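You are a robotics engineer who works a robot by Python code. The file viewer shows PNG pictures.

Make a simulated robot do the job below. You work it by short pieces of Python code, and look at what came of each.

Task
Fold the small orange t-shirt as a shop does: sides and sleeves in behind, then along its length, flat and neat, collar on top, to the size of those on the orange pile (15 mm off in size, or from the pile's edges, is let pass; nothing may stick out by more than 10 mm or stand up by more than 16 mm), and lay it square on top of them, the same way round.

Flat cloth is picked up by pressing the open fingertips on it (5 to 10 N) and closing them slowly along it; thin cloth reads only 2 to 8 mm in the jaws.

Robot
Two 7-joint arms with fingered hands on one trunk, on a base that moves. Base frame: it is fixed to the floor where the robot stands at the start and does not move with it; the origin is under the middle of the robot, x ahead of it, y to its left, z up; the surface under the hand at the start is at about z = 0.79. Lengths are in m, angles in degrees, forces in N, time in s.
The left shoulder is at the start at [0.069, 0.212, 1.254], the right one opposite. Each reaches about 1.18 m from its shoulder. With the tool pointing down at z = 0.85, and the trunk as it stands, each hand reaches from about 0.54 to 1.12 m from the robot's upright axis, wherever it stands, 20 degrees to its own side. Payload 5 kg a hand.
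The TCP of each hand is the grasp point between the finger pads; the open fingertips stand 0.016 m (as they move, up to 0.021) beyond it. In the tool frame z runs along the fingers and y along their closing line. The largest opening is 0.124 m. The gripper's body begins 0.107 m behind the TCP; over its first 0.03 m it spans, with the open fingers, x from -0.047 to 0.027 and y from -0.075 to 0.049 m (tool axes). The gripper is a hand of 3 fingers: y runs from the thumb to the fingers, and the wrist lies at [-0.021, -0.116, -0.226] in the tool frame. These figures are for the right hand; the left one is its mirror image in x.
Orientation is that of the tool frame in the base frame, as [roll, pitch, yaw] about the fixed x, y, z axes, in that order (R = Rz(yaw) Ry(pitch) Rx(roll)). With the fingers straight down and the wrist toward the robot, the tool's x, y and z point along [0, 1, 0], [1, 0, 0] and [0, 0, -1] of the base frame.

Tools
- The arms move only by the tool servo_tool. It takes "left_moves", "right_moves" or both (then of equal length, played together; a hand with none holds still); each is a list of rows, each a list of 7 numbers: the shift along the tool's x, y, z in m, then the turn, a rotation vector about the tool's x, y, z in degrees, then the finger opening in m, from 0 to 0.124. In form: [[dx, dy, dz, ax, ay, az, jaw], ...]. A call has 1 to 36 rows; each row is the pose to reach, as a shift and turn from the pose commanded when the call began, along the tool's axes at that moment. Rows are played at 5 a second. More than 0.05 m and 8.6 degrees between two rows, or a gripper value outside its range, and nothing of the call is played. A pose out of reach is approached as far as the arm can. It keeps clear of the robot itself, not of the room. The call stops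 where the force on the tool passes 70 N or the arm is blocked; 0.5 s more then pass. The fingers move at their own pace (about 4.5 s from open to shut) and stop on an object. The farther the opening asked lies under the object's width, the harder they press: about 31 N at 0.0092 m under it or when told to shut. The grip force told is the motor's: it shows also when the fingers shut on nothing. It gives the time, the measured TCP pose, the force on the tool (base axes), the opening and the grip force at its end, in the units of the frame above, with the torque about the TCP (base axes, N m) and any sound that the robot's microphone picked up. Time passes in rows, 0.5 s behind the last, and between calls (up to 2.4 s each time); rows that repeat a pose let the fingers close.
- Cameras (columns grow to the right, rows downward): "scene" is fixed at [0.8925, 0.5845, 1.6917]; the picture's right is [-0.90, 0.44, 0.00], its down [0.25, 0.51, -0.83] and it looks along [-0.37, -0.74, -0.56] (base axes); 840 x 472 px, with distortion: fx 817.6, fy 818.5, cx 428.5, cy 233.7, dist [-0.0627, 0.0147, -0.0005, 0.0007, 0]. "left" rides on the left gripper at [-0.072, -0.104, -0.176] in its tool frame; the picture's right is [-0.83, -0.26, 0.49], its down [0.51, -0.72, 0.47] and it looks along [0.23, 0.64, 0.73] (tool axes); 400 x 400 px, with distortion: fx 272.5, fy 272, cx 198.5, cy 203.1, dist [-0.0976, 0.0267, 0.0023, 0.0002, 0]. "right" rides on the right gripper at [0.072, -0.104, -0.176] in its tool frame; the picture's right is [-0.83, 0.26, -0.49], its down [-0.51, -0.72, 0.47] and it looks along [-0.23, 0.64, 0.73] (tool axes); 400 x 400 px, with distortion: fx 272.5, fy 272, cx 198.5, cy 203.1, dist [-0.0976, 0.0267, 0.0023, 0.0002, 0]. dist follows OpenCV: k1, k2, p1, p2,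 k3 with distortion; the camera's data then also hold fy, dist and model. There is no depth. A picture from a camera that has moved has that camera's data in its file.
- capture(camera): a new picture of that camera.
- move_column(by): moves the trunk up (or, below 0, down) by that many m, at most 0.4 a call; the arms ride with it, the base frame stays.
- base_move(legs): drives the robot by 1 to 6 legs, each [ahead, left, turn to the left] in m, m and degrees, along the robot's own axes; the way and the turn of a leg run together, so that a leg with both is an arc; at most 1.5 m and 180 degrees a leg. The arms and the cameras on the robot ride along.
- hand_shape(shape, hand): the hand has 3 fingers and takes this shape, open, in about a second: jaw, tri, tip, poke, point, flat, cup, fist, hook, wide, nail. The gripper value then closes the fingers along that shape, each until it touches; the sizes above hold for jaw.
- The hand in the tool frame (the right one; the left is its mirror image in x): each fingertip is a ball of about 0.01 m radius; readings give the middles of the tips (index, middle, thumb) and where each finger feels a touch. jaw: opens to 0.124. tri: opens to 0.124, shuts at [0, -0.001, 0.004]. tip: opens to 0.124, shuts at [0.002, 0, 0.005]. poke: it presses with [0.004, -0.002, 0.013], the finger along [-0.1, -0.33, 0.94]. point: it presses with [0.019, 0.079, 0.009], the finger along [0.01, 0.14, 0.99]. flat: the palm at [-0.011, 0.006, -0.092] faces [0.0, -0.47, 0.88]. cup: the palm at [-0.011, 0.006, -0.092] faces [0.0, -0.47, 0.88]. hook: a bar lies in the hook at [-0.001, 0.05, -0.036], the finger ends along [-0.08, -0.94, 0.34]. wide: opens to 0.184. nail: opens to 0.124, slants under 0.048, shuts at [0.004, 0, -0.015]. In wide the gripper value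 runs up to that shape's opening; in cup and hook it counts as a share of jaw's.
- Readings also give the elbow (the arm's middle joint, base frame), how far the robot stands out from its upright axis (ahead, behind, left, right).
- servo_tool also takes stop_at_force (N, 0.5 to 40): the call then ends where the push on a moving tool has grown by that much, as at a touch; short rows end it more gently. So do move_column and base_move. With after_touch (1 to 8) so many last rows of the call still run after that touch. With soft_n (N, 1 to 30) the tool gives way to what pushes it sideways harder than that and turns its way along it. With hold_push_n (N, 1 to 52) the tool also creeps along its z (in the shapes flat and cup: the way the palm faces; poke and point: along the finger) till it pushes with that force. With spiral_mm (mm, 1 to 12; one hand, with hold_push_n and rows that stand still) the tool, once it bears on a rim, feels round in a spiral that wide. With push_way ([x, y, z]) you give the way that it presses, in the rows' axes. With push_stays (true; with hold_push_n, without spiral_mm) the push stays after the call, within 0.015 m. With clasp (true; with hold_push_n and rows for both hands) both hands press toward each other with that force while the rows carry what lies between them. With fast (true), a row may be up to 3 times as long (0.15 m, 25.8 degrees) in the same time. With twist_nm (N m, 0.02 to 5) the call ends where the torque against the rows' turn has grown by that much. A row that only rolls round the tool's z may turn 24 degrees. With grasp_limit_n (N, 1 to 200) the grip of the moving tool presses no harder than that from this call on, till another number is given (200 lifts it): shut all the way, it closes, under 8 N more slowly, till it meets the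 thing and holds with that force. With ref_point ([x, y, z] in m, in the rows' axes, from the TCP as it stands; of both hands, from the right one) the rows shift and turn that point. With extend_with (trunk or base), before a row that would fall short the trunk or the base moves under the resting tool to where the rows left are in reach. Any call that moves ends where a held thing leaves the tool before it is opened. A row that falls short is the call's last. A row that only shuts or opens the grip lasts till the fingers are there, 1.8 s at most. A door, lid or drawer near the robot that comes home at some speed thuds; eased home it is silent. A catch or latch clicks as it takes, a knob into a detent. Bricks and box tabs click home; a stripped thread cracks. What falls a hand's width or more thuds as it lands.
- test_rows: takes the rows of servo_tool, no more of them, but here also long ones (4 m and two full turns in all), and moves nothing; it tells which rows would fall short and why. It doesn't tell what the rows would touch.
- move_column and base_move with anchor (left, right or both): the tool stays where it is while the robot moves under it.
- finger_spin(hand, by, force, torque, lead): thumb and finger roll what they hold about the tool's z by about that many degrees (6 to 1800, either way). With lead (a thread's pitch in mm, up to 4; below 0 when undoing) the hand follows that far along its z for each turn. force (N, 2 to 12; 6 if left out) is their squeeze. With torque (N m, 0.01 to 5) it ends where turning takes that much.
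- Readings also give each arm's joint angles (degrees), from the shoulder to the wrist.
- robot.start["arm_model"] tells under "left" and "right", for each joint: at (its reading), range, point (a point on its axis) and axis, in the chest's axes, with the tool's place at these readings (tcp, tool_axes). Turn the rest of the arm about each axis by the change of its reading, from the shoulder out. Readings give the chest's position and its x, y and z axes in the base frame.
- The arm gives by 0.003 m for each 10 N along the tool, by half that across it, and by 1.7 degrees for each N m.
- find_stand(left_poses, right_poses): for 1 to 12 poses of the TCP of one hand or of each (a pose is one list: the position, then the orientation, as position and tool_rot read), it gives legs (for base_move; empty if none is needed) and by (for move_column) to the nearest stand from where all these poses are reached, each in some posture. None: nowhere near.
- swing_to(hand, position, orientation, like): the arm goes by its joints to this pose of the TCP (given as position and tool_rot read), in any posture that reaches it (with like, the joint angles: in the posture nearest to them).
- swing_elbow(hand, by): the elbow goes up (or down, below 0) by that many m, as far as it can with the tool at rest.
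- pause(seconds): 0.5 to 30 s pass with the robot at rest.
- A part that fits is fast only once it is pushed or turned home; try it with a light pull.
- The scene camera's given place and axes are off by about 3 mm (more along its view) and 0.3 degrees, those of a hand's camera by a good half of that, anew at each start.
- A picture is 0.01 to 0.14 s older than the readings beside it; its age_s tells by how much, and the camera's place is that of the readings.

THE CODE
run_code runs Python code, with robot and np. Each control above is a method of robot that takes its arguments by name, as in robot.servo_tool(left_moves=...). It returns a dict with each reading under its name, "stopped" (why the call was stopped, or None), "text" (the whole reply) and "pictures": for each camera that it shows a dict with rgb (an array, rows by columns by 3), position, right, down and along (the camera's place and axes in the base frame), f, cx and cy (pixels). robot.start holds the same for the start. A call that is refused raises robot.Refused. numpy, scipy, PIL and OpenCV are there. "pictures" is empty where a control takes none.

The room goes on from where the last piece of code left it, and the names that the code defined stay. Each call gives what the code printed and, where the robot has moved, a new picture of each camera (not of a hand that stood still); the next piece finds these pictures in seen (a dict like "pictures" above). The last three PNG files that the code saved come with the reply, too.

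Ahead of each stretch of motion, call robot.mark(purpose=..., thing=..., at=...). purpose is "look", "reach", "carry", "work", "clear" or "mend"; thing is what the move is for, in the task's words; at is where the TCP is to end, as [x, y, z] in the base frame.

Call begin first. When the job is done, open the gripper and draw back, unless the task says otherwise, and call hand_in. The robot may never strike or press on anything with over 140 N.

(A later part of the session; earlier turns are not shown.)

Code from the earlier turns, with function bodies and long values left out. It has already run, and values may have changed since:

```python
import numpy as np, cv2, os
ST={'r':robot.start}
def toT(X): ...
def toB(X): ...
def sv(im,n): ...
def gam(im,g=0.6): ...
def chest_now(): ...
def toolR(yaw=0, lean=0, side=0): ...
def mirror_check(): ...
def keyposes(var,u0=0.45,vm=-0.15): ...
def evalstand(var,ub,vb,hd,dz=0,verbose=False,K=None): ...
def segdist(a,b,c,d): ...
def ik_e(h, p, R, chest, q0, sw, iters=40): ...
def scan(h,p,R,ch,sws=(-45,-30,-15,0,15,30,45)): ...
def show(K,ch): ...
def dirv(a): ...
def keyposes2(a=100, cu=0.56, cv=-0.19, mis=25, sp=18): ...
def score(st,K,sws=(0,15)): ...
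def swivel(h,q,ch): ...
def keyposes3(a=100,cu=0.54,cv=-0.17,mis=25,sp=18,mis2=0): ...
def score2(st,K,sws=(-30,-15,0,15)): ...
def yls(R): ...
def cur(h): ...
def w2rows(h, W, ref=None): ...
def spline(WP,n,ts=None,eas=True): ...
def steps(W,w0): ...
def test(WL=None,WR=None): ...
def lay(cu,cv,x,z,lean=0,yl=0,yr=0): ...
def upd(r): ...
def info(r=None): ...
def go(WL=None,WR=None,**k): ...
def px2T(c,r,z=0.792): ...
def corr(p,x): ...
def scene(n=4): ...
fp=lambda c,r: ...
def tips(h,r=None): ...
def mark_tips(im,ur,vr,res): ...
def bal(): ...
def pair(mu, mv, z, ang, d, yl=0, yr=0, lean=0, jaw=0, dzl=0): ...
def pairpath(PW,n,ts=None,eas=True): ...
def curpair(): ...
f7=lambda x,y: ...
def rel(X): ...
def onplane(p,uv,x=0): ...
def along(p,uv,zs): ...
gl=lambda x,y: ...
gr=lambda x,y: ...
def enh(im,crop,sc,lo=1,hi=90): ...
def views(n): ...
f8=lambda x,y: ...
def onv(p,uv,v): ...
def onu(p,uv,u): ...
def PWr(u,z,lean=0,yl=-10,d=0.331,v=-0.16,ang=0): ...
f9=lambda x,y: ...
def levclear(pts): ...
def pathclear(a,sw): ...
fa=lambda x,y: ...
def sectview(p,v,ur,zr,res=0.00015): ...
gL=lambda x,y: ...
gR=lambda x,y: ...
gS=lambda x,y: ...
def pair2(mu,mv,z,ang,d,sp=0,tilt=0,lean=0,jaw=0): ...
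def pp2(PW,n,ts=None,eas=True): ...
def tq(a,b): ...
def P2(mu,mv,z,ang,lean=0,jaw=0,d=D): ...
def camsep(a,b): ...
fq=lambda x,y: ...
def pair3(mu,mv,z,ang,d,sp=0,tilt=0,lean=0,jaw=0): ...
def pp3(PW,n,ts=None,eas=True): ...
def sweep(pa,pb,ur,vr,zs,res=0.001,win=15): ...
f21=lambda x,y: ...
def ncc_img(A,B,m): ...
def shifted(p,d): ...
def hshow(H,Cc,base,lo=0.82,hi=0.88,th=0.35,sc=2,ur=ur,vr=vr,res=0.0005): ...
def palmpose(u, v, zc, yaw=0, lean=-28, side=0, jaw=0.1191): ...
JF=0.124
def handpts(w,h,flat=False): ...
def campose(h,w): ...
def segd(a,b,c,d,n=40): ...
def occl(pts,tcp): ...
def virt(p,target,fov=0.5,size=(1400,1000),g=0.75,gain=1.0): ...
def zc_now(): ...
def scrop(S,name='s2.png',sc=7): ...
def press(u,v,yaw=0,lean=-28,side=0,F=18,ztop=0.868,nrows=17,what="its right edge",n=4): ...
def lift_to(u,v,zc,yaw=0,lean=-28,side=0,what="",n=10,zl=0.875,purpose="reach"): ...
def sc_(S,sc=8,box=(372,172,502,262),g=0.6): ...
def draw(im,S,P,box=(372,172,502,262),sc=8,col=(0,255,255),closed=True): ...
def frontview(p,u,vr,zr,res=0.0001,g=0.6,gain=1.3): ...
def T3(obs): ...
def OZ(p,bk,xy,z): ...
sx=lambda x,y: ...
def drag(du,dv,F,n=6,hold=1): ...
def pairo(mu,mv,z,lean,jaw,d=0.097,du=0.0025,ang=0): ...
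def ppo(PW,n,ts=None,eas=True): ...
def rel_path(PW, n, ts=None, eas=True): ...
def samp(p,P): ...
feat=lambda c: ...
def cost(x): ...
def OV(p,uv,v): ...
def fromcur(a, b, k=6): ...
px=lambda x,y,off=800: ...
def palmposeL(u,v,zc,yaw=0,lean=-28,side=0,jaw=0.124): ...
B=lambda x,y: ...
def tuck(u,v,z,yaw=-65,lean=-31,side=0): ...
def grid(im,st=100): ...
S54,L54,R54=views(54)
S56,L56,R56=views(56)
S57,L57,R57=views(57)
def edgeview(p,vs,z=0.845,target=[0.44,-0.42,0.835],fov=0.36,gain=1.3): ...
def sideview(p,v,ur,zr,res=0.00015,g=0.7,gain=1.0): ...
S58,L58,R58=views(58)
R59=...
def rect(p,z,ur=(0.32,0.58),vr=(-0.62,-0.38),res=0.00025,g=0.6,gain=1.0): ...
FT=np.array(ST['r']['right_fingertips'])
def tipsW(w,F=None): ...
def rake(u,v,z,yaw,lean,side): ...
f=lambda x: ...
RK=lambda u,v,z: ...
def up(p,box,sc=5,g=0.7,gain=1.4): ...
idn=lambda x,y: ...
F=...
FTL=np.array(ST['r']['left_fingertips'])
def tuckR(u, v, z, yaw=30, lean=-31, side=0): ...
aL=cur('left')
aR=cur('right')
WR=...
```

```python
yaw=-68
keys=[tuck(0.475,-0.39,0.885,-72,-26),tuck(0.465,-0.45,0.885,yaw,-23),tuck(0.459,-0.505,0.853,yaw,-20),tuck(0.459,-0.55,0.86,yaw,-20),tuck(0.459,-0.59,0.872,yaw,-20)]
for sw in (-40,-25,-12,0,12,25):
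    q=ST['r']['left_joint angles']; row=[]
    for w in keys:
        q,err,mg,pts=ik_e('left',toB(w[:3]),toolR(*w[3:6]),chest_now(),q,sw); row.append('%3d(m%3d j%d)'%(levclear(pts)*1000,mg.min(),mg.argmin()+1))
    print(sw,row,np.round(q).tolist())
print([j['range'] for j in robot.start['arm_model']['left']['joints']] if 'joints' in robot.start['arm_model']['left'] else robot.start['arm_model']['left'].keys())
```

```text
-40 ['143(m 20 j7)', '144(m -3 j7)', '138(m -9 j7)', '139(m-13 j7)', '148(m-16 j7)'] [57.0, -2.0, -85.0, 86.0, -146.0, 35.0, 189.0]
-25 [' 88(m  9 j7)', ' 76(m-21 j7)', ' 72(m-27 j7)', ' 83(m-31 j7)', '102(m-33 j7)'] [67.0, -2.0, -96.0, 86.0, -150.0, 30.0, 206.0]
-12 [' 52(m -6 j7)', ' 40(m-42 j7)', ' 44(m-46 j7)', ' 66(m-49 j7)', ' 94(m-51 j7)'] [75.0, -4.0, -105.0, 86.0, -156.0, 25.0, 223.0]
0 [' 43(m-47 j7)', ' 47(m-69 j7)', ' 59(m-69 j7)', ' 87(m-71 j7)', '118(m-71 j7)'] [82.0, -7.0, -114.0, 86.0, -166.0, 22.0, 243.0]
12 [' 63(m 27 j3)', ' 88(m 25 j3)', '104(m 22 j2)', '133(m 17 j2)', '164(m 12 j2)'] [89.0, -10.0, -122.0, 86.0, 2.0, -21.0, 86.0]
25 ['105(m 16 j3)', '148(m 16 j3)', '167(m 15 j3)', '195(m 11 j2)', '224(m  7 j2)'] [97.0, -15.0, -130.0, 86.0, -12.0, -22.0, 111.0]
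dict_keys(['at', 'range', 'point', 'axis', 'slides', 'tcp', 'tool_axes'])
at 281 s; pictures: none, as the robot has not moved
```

```python
aL=cur('left'); aL[6]=JF; aR=cur('right'); aR[6]=JF
YL=-48
WL=spline([aL,tuck(0.483,-0.37,0.885,-62,-27),tuck(0.478,-0.45,0.89,-52,-24),tuck(0.475,-0.495,0.872,YL,-22),tuck(0.475,-0.497,0.856,YL,-22)],26,ts=[0,2,4,5.5,6.5])
WR=spline([aR,RK(0.562,-0.532,0.843),rake(0.572,-0.565,0.872,-7,25,-9),rake(0.545,-0.64,0.878,10,-2,-4),tuckR(0.42,-0.632,0.862,25,-23),tuckR(0.412,-0.613,0.846,30,-29)],26,ts=[0,0.45,2,5,8,9.3])
print(steps(WL,aL),steps(WR,aR),tq(WL,WR),camsep(WL,WR),pathclear(WL,-6))
for w in WR[::2]: print(tipsW(w).round(3).tolist())
print(tipsW(WL[-1],FTL).round(3).tolist(),handpts(WL[-1],'left',True)[:4].round(3).tolist())
```

```text
(np.float64(0.0162), np.float64(1.8)) (np.float64(0.0781), np.float64(37.0)) ['every row is in reach'] 0.2810363961602143 ([47, 53, 45, 41, 64, 68], -93)
[[0.571, -0.517, 0.844], [0.577, -0.552, 0.845], [0.531, -0.467, 0.863]]
[[0.564, -0.52, 0.844], [0.569, -0.554, 0.849], [0.52, -0.469, 0.843]]
[[0.578, -0.535, 0.864], [0.585, -0.569, 0.862], [0.538, -0.488, 0.889]]
[[0.568, -0.55, 0.875], [0.575, -0.583, 0.869], [0.537, -0.507, 0.917]]
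[[0.561, -0.573, 0.877], [0.571, -0.605, 0.87], [0.525, -0.532, 0.916]]
[[0.554, -0.6, 0.879], [0.567, -0.631, 0.874], [0.508, -0.563, 0.913]]
[[0.541, -0.621, 0.88], [0.558, -0.651, 0.877], [0.488, -0.59, 0.907]]
[[0.527, -0.63, 0.877], [0.547, -0.658, 0.874], [0.468, -0.605, 0.898]]
[[0.511, -0.636, 0.87], [0.534, -0.663, 0.868], [0.449, -0.618, 0.886]]
[[0.497, -0.64, 0.862], [0.522, -0.665, 0.861], [0.432, -0.627, 0.874]]
[[0.487, -0.64, 0.856], [0.513, -0.663, 0.855], [0.421, -0.632, 0.863]]
[[0.482, -0.633, 0.85], [0.509, -0.655, 0.85], [0.415, -0.627, 0.854]]
[[0.48, -0.621, 0.847], [0.507, -0.642, 0.847], [0.412, -0.618, 0.848]]
[[0.444, -0.507, 0.857], [0.476, -0.496, 0.856], [0.38, -0.489, 0.864]] [[0.227, -0.351, 0.909], [0.276, -0.266, 0.951], [0.362, -0.393, 0.887], [0.326, -0.353, 0.887]]
at 281 s; pictures: scene
```

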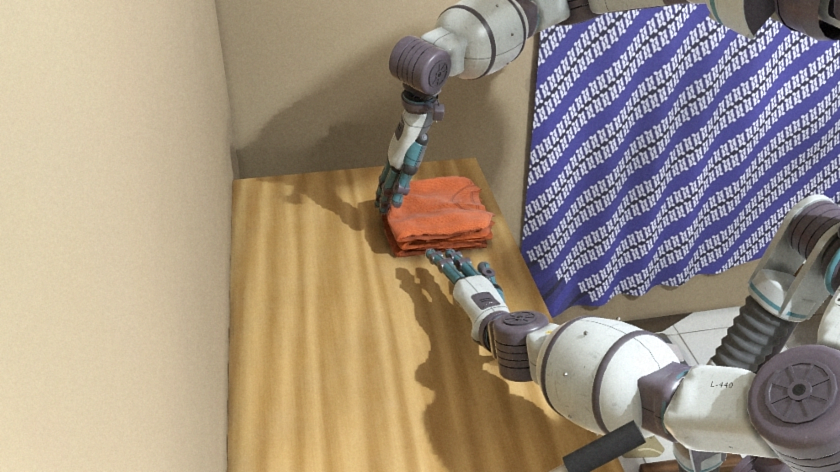

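```python
RK=lambda u,v,z: rake(u,v,z,-12.25,36,-12.05)
WR=spline([aR,RK(0.563,-0.532,0.843),rake(0.574,-0.565,0.872,-7,25,-9),rake(0.545,-0.64,0.878,10,-2,-4),tuckR(0.42,-0.632,0.862,25,-23),tuckR(0.412,-0.613,0.846,30,-29)],26,ts=[0,0.45,2,5,8,9.3])
print(steps(WL,aL),steps(WR,aR),tq(WL,WR),camsep(WL,WR))
for w in WR[::2]: print(tipsW(w).round(3).tolist())
```

```text
(np.float64(0.0162), np.float64(1.8)) (np.float64(0.0216), np.float64(5.0)) ['every row is in reach'] 0.3439337075759301
[[0.555, -0.514, 0.845], [0.559, -0.548, 0.838], [0.537, -0.469, 0.89]]
[[0.562, -0.517, 0.849], [0.566, -0.551, 0.842], [0.543, -0.472, 0.894]]
[[0.567, -0.531, 0.861], [0.572, -0.565, 0.854], [0.543, -0.486, 0.905]]
[[0.571, -0.55, 0.877], [0.578, -0.584, 0.87], [0.54, -0.507, 0.917]]
[[0.568, -0.573, 0.884], [0.578, -0.606, 0.878], [0.529, -0.533, 0.921]]
[[0.557, -0.6, 0.884], [0.57, -0.632, 0.88], [0.51, -0.564, 0.916]]
[[0.542, -0.621, 0.881], [0.559, -0.651, 0.877], [0.488, -0.591, 0.907]]
[[0.527, -0.63, 0.877], [0.547, -0.658, 0.874], [0.468, -0.605, 0.898]]
[[0.511, -0.636, 0.87], [0.534, -0.663, 0.868], [0.449, -0.618, 0.886]]
[[0.497, -0.64, 0.862], [0.521, -0.665, 0.861], [0.432, -0.627, 0.874]]
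[[0.487, -0.64, 0.856], [0.513, -0.663, 0.855], [0.421, -0.632, 0.863]]
[[0.482, -0.633, 0.85], [0.509, -0.655, 0.85], [0.415, -0.627, 0.854]]
[[0.48, -0.621, 0.847], [0.507, -0.642, 0.847], [0.412, -0.618, 0.848]]
at 281 s; pictures: scene
```

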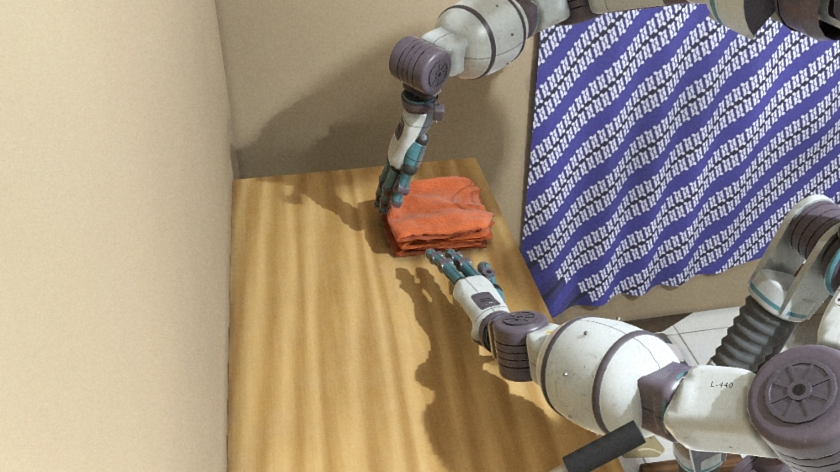

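```python
robot.mark(purpose="reach", thing="orange t-shirt: its right edge, to tuck it in", at=toB(WR[-1][:3]).tolist())
go(WL=WL,WR=WR)
S62,L62,R62=views(62); print(toT(tips('right')).round(4),toT(tips('left')).round(4))
sv(sc_(S62,9,(360,150,520,270),0.6),'s.png')
im,bR,fR=virt(R62,[0.42,-0.58,0.84],fov=0.35,size=(1400,900),g=0.7,gain=1.3); sv(grid(im),'r.png')
```

```text
clock: 287.3
left_force: [-0.6, -0.2, 0.4]
left_ft_torque: [0.05, -0.07, 0.11]
left_opening: 0.1191
left_gripper_force: 0.0
left_fingertips: [[-0.0162, 0.1187, -0.0301], [0.0152, 0.1305, -0.0244], [-0.051, 0.0694, -0.0575]]
left_joint angles: [78.5, -0.7, -116.0, 96.4, -6.7, -45.0, 87.6]
right_force: [0.3, -0.9, -0.9]
right_ft_torque: [0.15, -0.07, 0.15]
right_opening: 0.0
right_gripper_force: 0.1
right_fingertips: [[0.0163, 0.1182, -0.03], [-0.0155, 0.1309, -0.0238], [0.0519, 0.0688, -0.0584]]
right_joint angles: [-19.2, 35.5, 35.1, 88.9, 114.0, -47.2, -82.4]
stops so far: 1
left pose [0.3883, -0.4234, 0.7854, -48.5592, -22.2, -0.108, 0.1191] elbow [0.297 0.145 1.116] swivel -4
right pose [0.4101, -0.6733, 0.7612, 30.1364, -28.5996, 0.3417, 0.0] elbow [-0.159 -0.645  1.015] swivel -24
[[ 0.4793 -0.6145  0.8442]
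 [ 0.5075 -0.6348  0.8447]
 [ 0.4121 -0.6125  0.8457]] [[ 0.4414 -0.5079  0.8581]
 [ 0.4736 -0.497   0.8573]
 [ 0.3782 -0.4889  0.8649]]
at 287 s; pictures: scene, right, left, h.png, s.png, r.png
```

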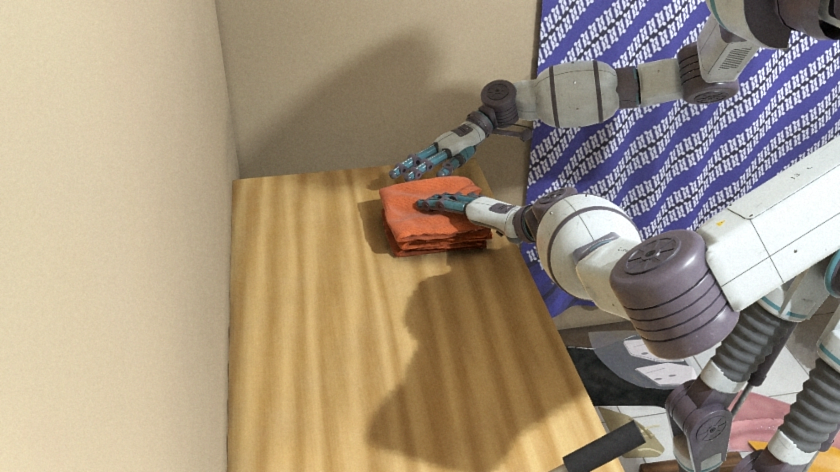

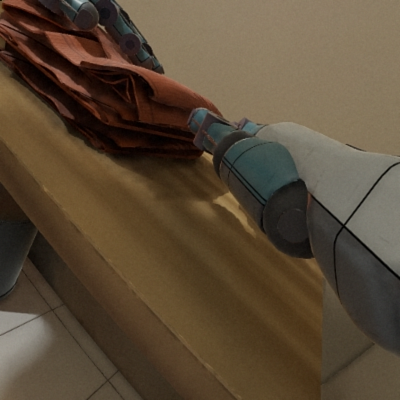

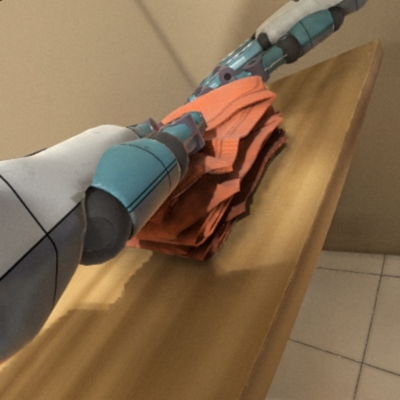

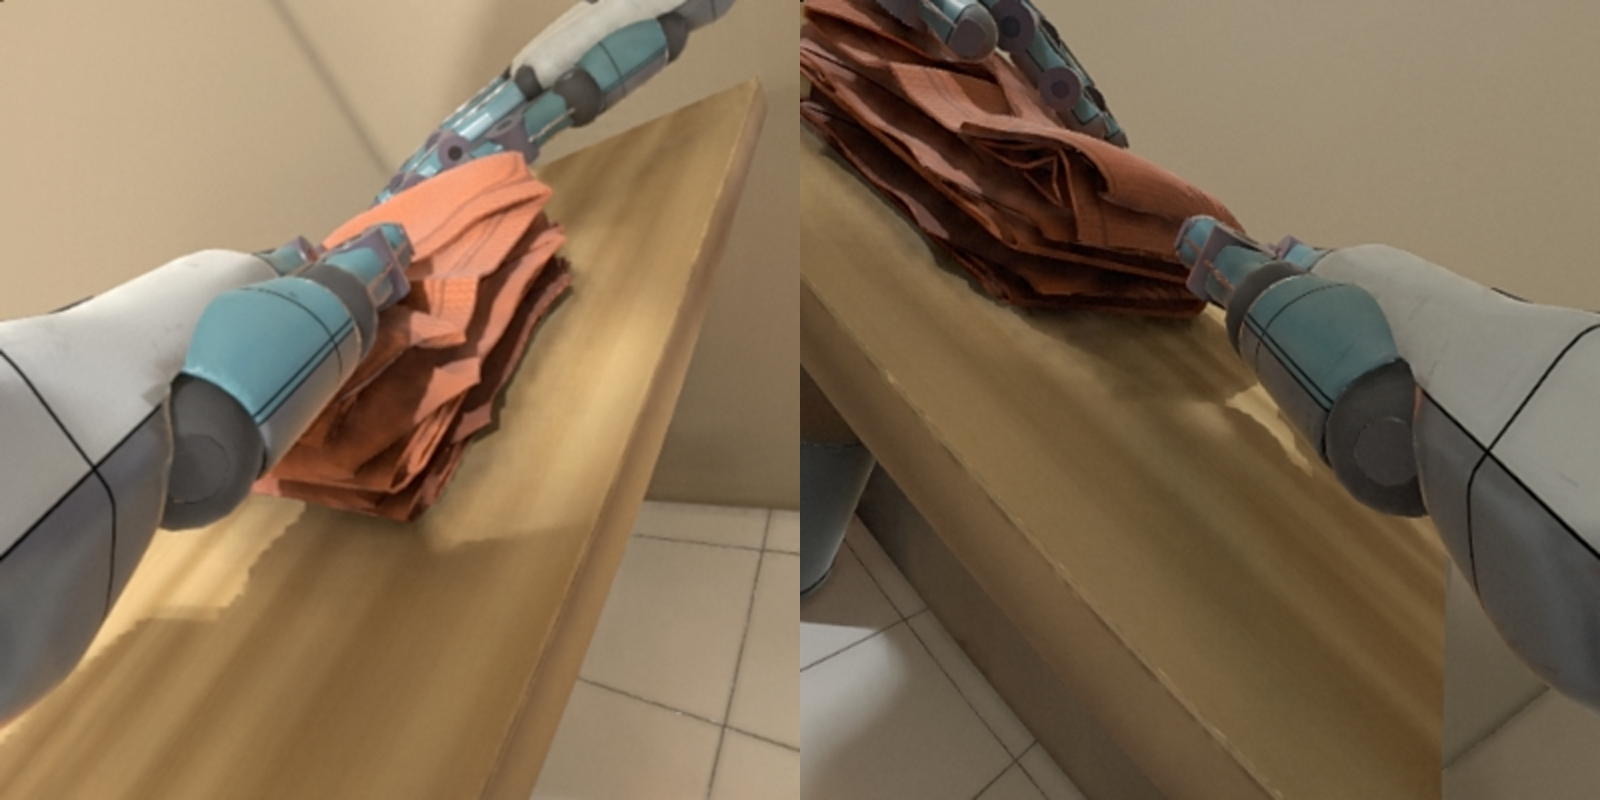

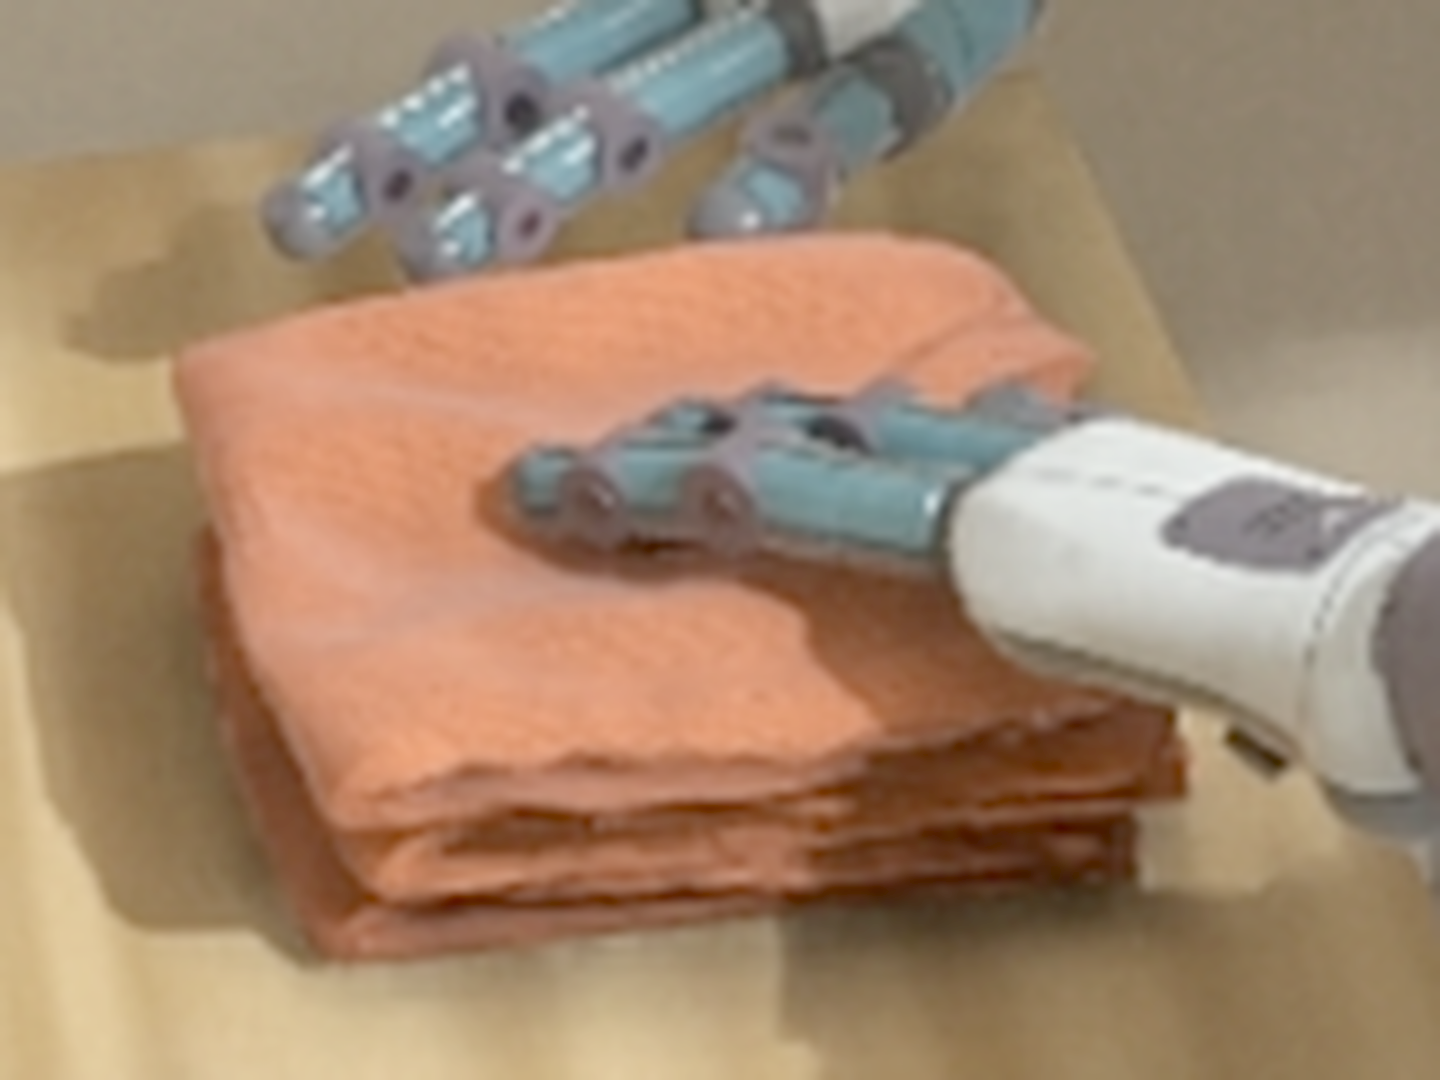

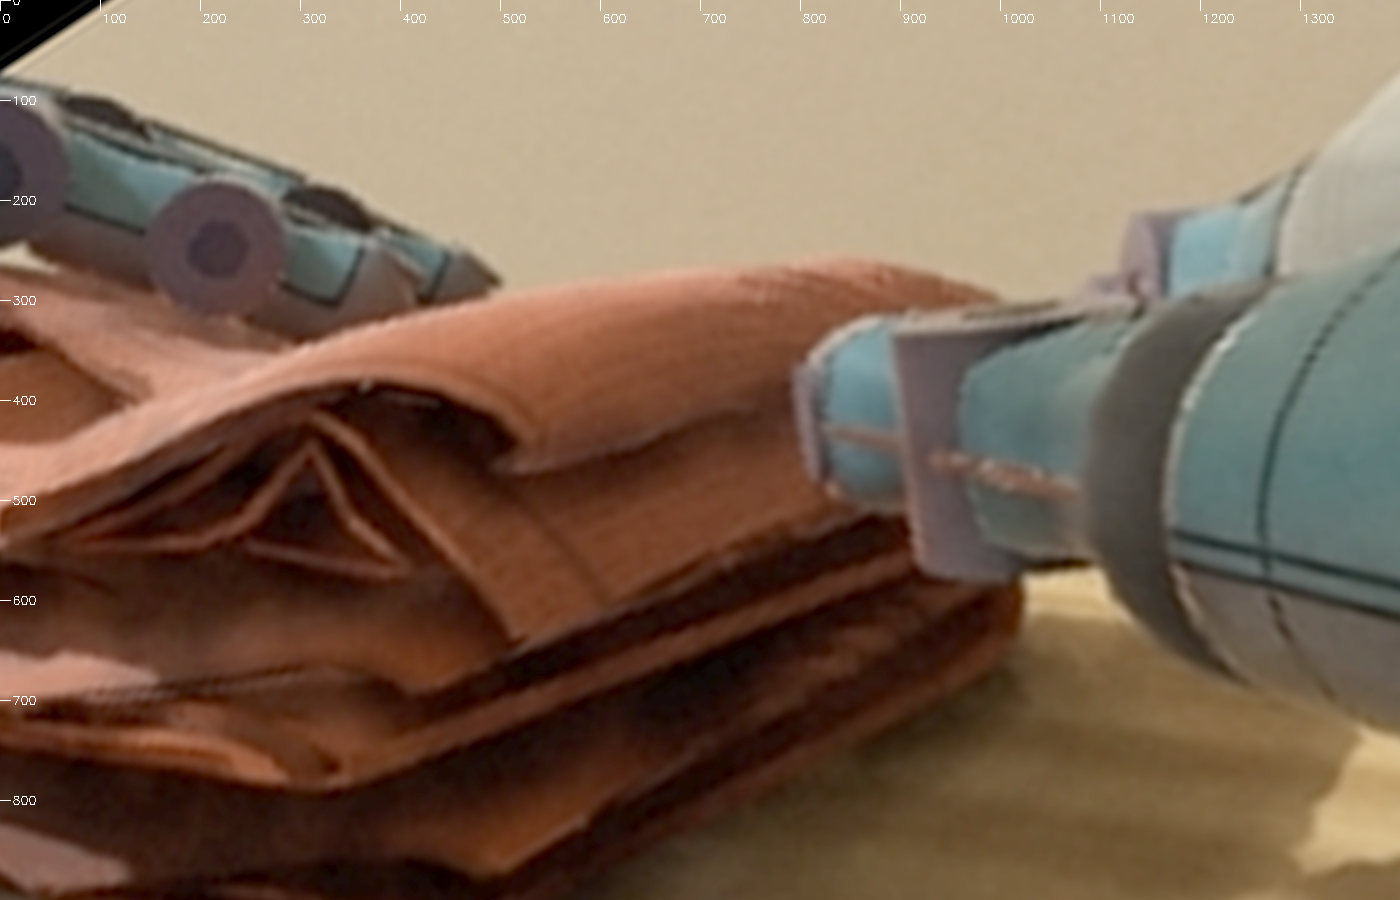

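```python
aR=cur('right'); aR[6]=JF
WR=spline([aR,tuckR(0.412,-0.598,0.8445,30,-29),tuckR(0.411,-0.572,0.8435,30,-29)],9,ts=[0,1,2.7])
robot.mark(purpose="work", thing="orange t-shirt: tuck the right side in behind", at=toB(WR[-1][:3]).tolist())
go(WR=WR,stop_at_force=3)
S63,L63,R63=views(63); print(toT(tips('right')).round(4),toT(tips('left')).round(4))
sv(sc_(S63,9,(360,150,520,270),0.6),'s.png')
im,bR,fR=virt(R63,[0.40,-0.565,0.845],fov=0.35,size=(1400,900),g=0.7,gain=1.3); sv(grid(im),'r.png')
```

```text
clock: 289.6
left_force: [-0.6, -0.1, 0.4]
left_ft_torque: [0.05, -0.07, 0.11]
left_opening: 0.1191
left_gripper_force: 0.0
left_fingertips: [[-0.0162, 0.1187, -0.0301], [0.0152, 0.1305, -0.0244], [-0.051, 0.0694, -0.0575]]
left_joint angles: [78.3, -0.7, -116.1, 96.3, -6.8, -44.8, 87.7]
right_force: [0.4, -1.4, -0.4]
right_ft_torque: [0.23, -0.1, 0.13]
right_opening: 0.1191
right_gripper_force: 0.0
right_fingertips: [[0.0165, 0.1181, -0.0307], [-0.0155, 0.1309, -0.0238], [0.0507, 0.0692, -0.0582]]
right_joint angles: [-20.6, 33.8, 32.9, 93.8, 111.8, -42.6, -80.4]
stops so far: 1
left pose [0.388, -0.4233, 0.7854, -48.4592, -22.2, -0.108, 0.1191] elbow [0.296 0.145 1.116] swivel -3
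right pose [0.4089, -0.6337, 0.7589, 29.8554, -29.0, -0.1143, 0.1191] elbow [-0.175 -0.634  1.011] swivel -24
[[ 0.4773 -0.5753  0.843 ]
 [ 0.5058 -0.5958  0.8432]
 [ 0.4116 -0.5735  0.8433]] [[ 0.4413 -0.5078  0.8581]
 [ 0.4735 -0.4968  0.8573]
 [ 0.3781 -0.4889  0.8649]]
at 290 s; pictures: scene, right, h.png, s.png, r.png
```

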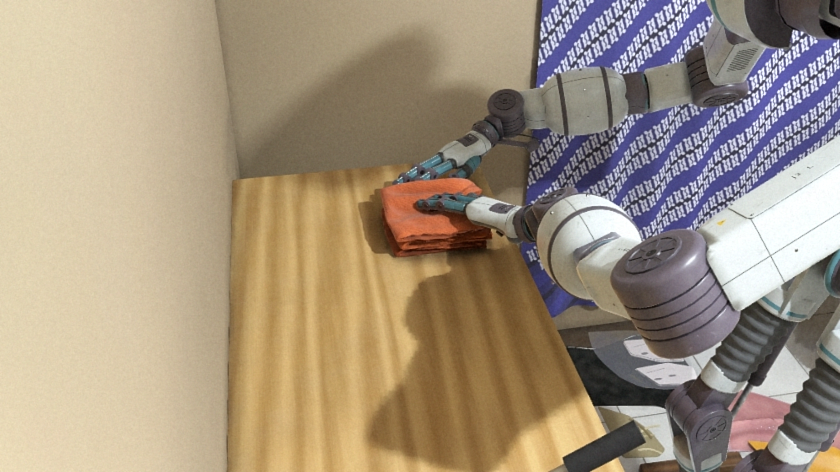

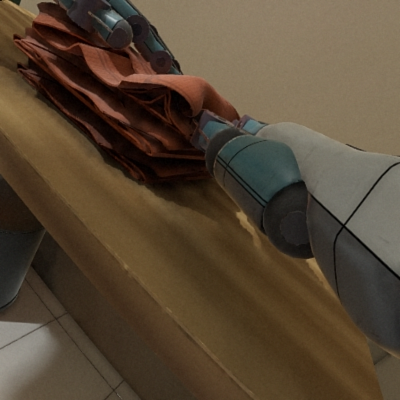

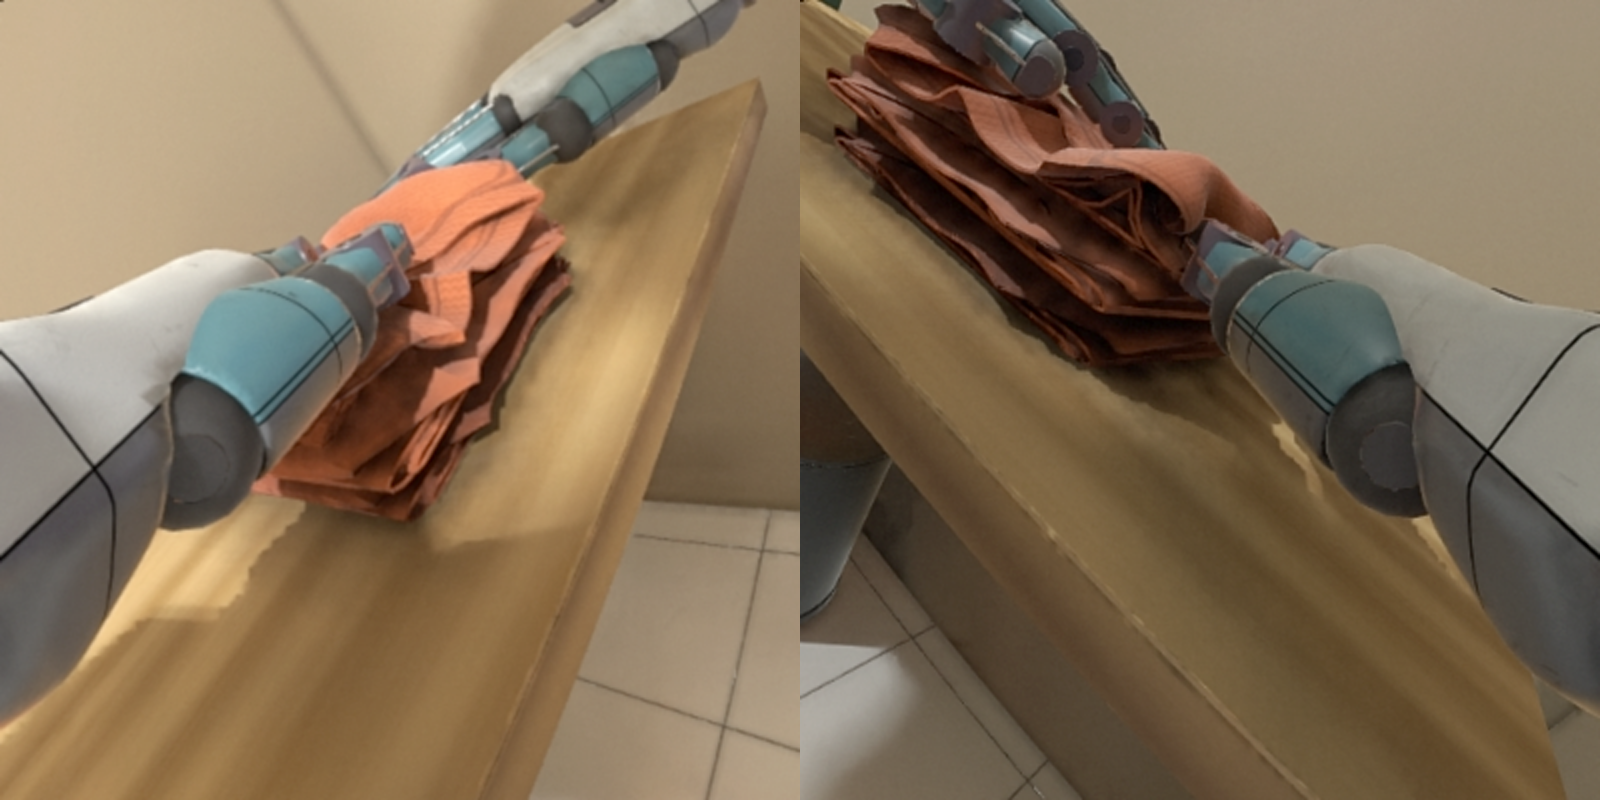

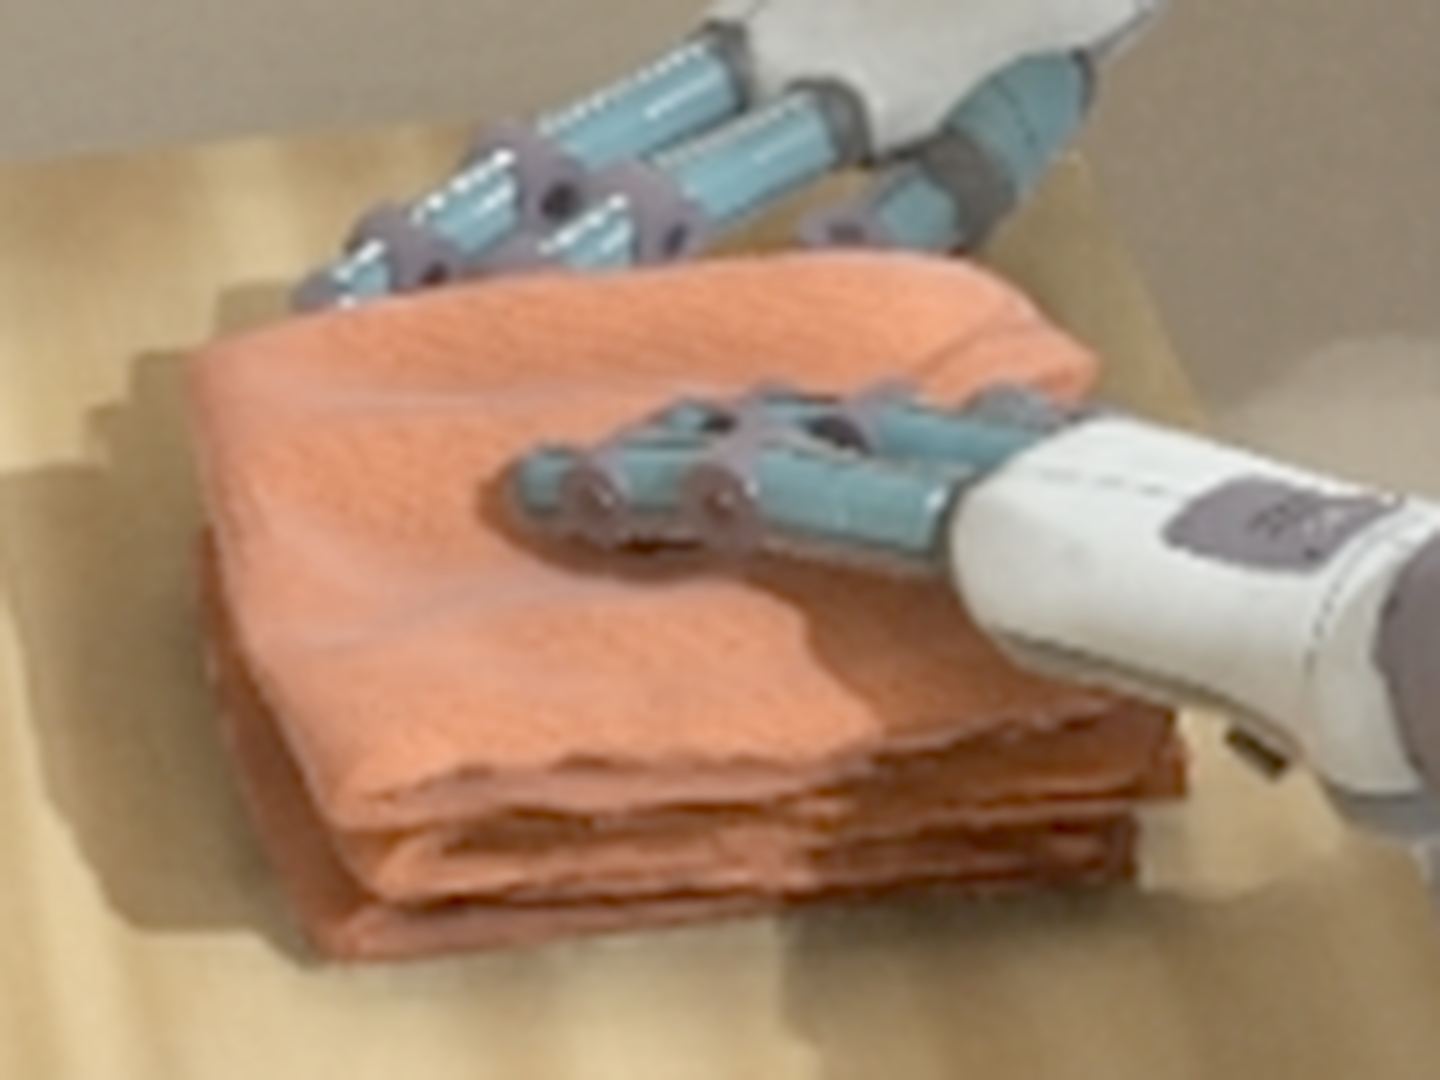

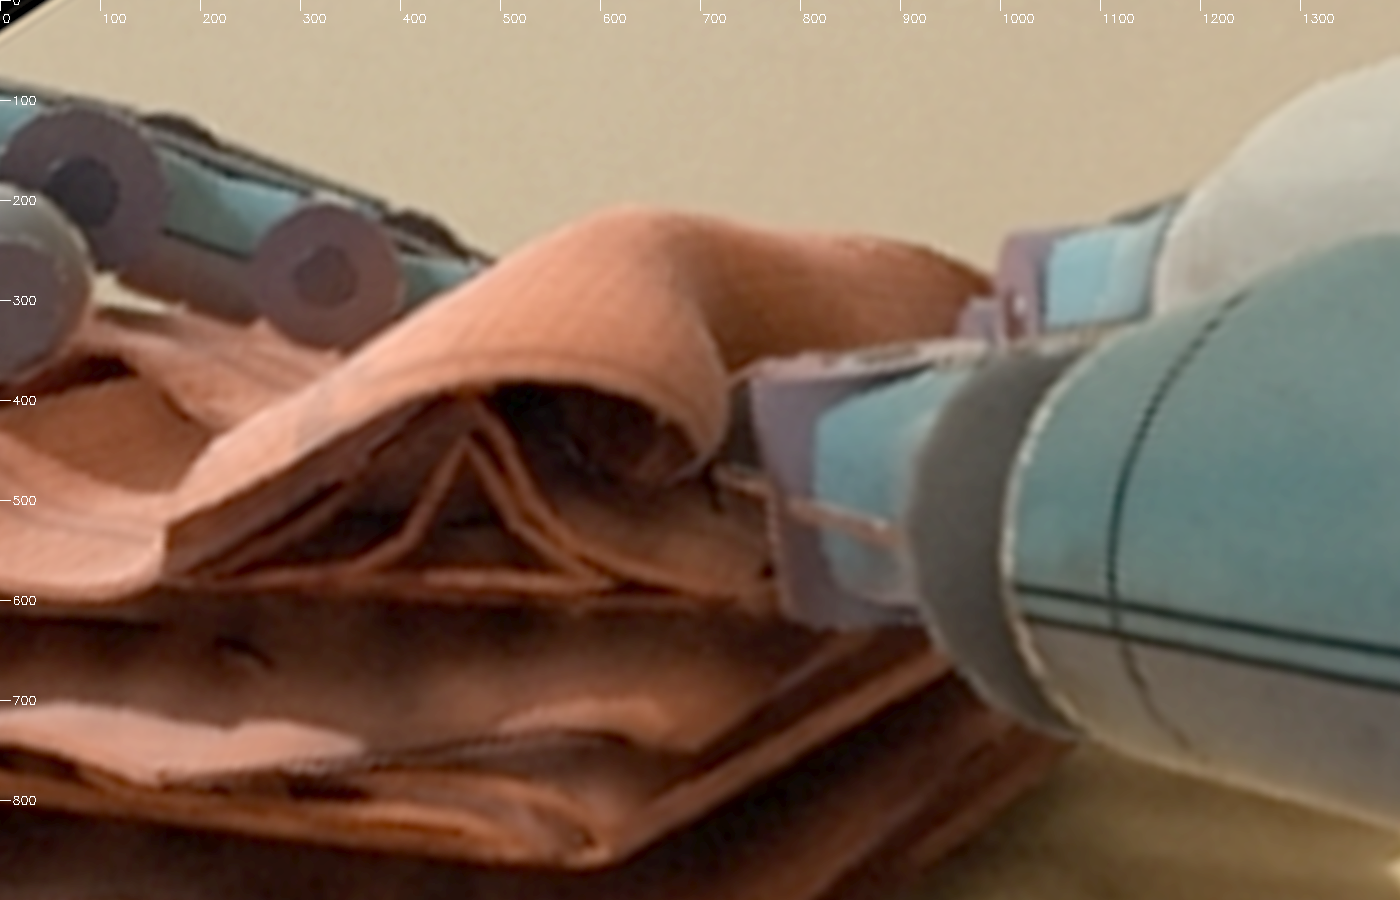

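```python
sv(np.vstack([frontview(p,0.378,(-0.63,-0.49),(0.81,0.875),res=0.0001,g=0.6,gain=1.6) for p in (R62,R63)]),'f.png')
```

```text
at 290 s; pictures: f.png
```

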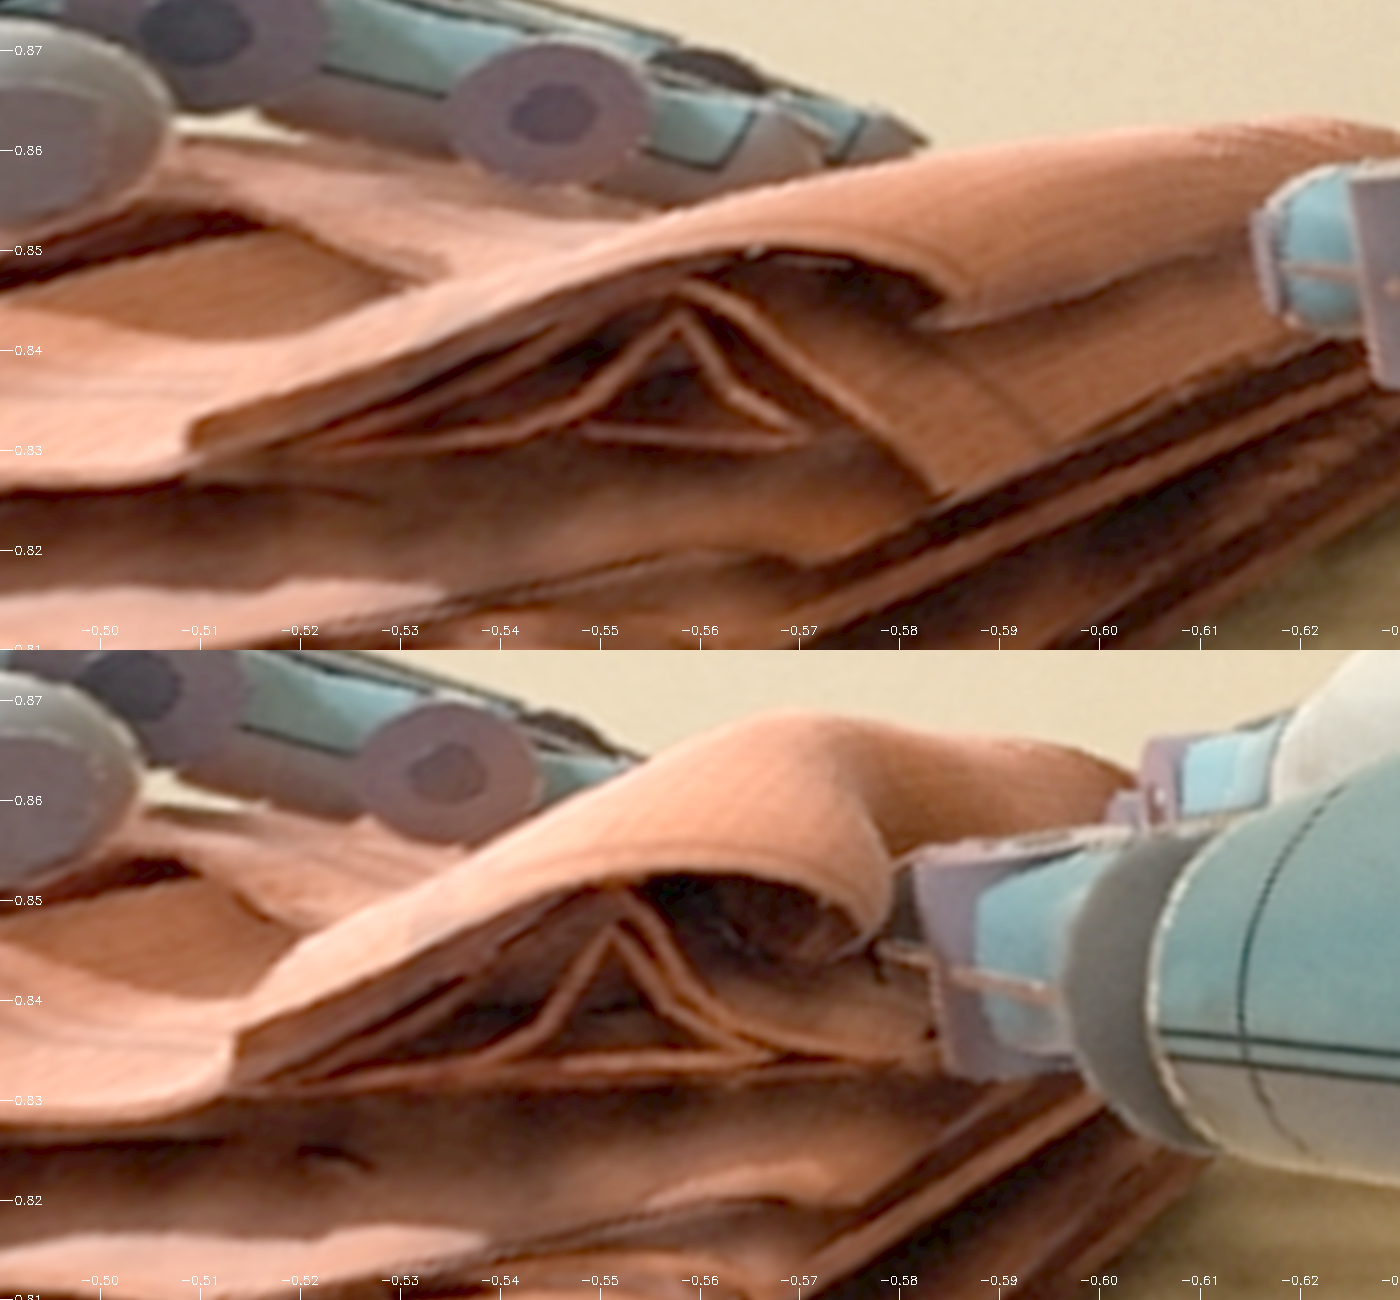

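```python
aR=cur('right'); aR[6]=JF; aL=cur('left'); aL[6]=JF
WL=spline([aL,tuck(0.474,-0.497,0.8495,YL,-22),tuck(0.474,-0.497,0.8495,YL,-22)],10,ts=[0,1,2.6])
WR=spline([aR,tuckR(0.411,-0.5725,0.8415,30,-29),tuckR(0.411,-0.558,0.842,30,-29)],10,ts=[0,1,2.6])
robot.mark(purpose="work", thing="orange t-shirt: tuck the right side in behind", at=toB(WR[-1][:3]).tolist())
go(WL=WL,WR=WR,stop_at_force=6)
S64,L64,R64=views(64); print(toT(tips('right')).round(4),toT(tips('left')).round(4))
sv(sc_(S64,9,(360,150,520,270),0.6),'s.png')
sv(np.vstack([frontview(p,0.370,(-0.63,-0.49),(0.81,0.88),res=0.0001,g=0.6,gain=1.6) for p in (R63,R64)]),'f.png')
```

```text
clock: 292.1
left_force: [-0.4, -0.2, 2.5]
left_ft_torque: [-0.15, -0.13, 0.12]
left_opening: 0.1191
left_gripper_force: 0.2
left_fingertips: [[-0.0158, 0.1181, -0.0311], [0.0152, 0.1305, -0.0244], [-0.051, 0.0694, -0.0575]]
left_joint angles: [77.6, -0.8, -116.0, 95.6, -7.1, -45.0, 87.6]
right_force: [-0.3, -3.1, 1.7]
right_ft_torque: [0.44, -0.18, 0.13]
right_opening: 0.0
right_gripper_force: 0.1
right_fingertips: [[0.0154, 0.1186, -0.0288], [-0.0155, 0.1309, -0.0238], [0.0507, 0.0692, -0.0582]]
right_joint angles: [-20.4, 33.2, 32.0, 94.9, 111.1, -42.1, -79.7]
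stops so far: 1
left pose [0.3883, -0.4233, 0.779, -47.8596, -22.0, -0.1079, 0.1191] elbow [0.293 0.144 1.111] swivel -4
right pose [0.4094, -0.6183, 0.7582, 30.0316, -29.2996, 0.344, 0.0] elbow [-0.176 -0.631  1.008] swivel -24
[[ 0.479  -0.5604  0.8414]
 [ 0.506  -0.5805  0.8429]
 [ 0.4116 -0.5588  0.8431]] [[ 0.4423 -0.5064  0.8521]
 [ 0.4747 -0.496   0.8505]
 [ 0.3793 -0.4891  0.8584]]
at 293 s; pictures: scene, right, left, h.png, s.png, f.png
```

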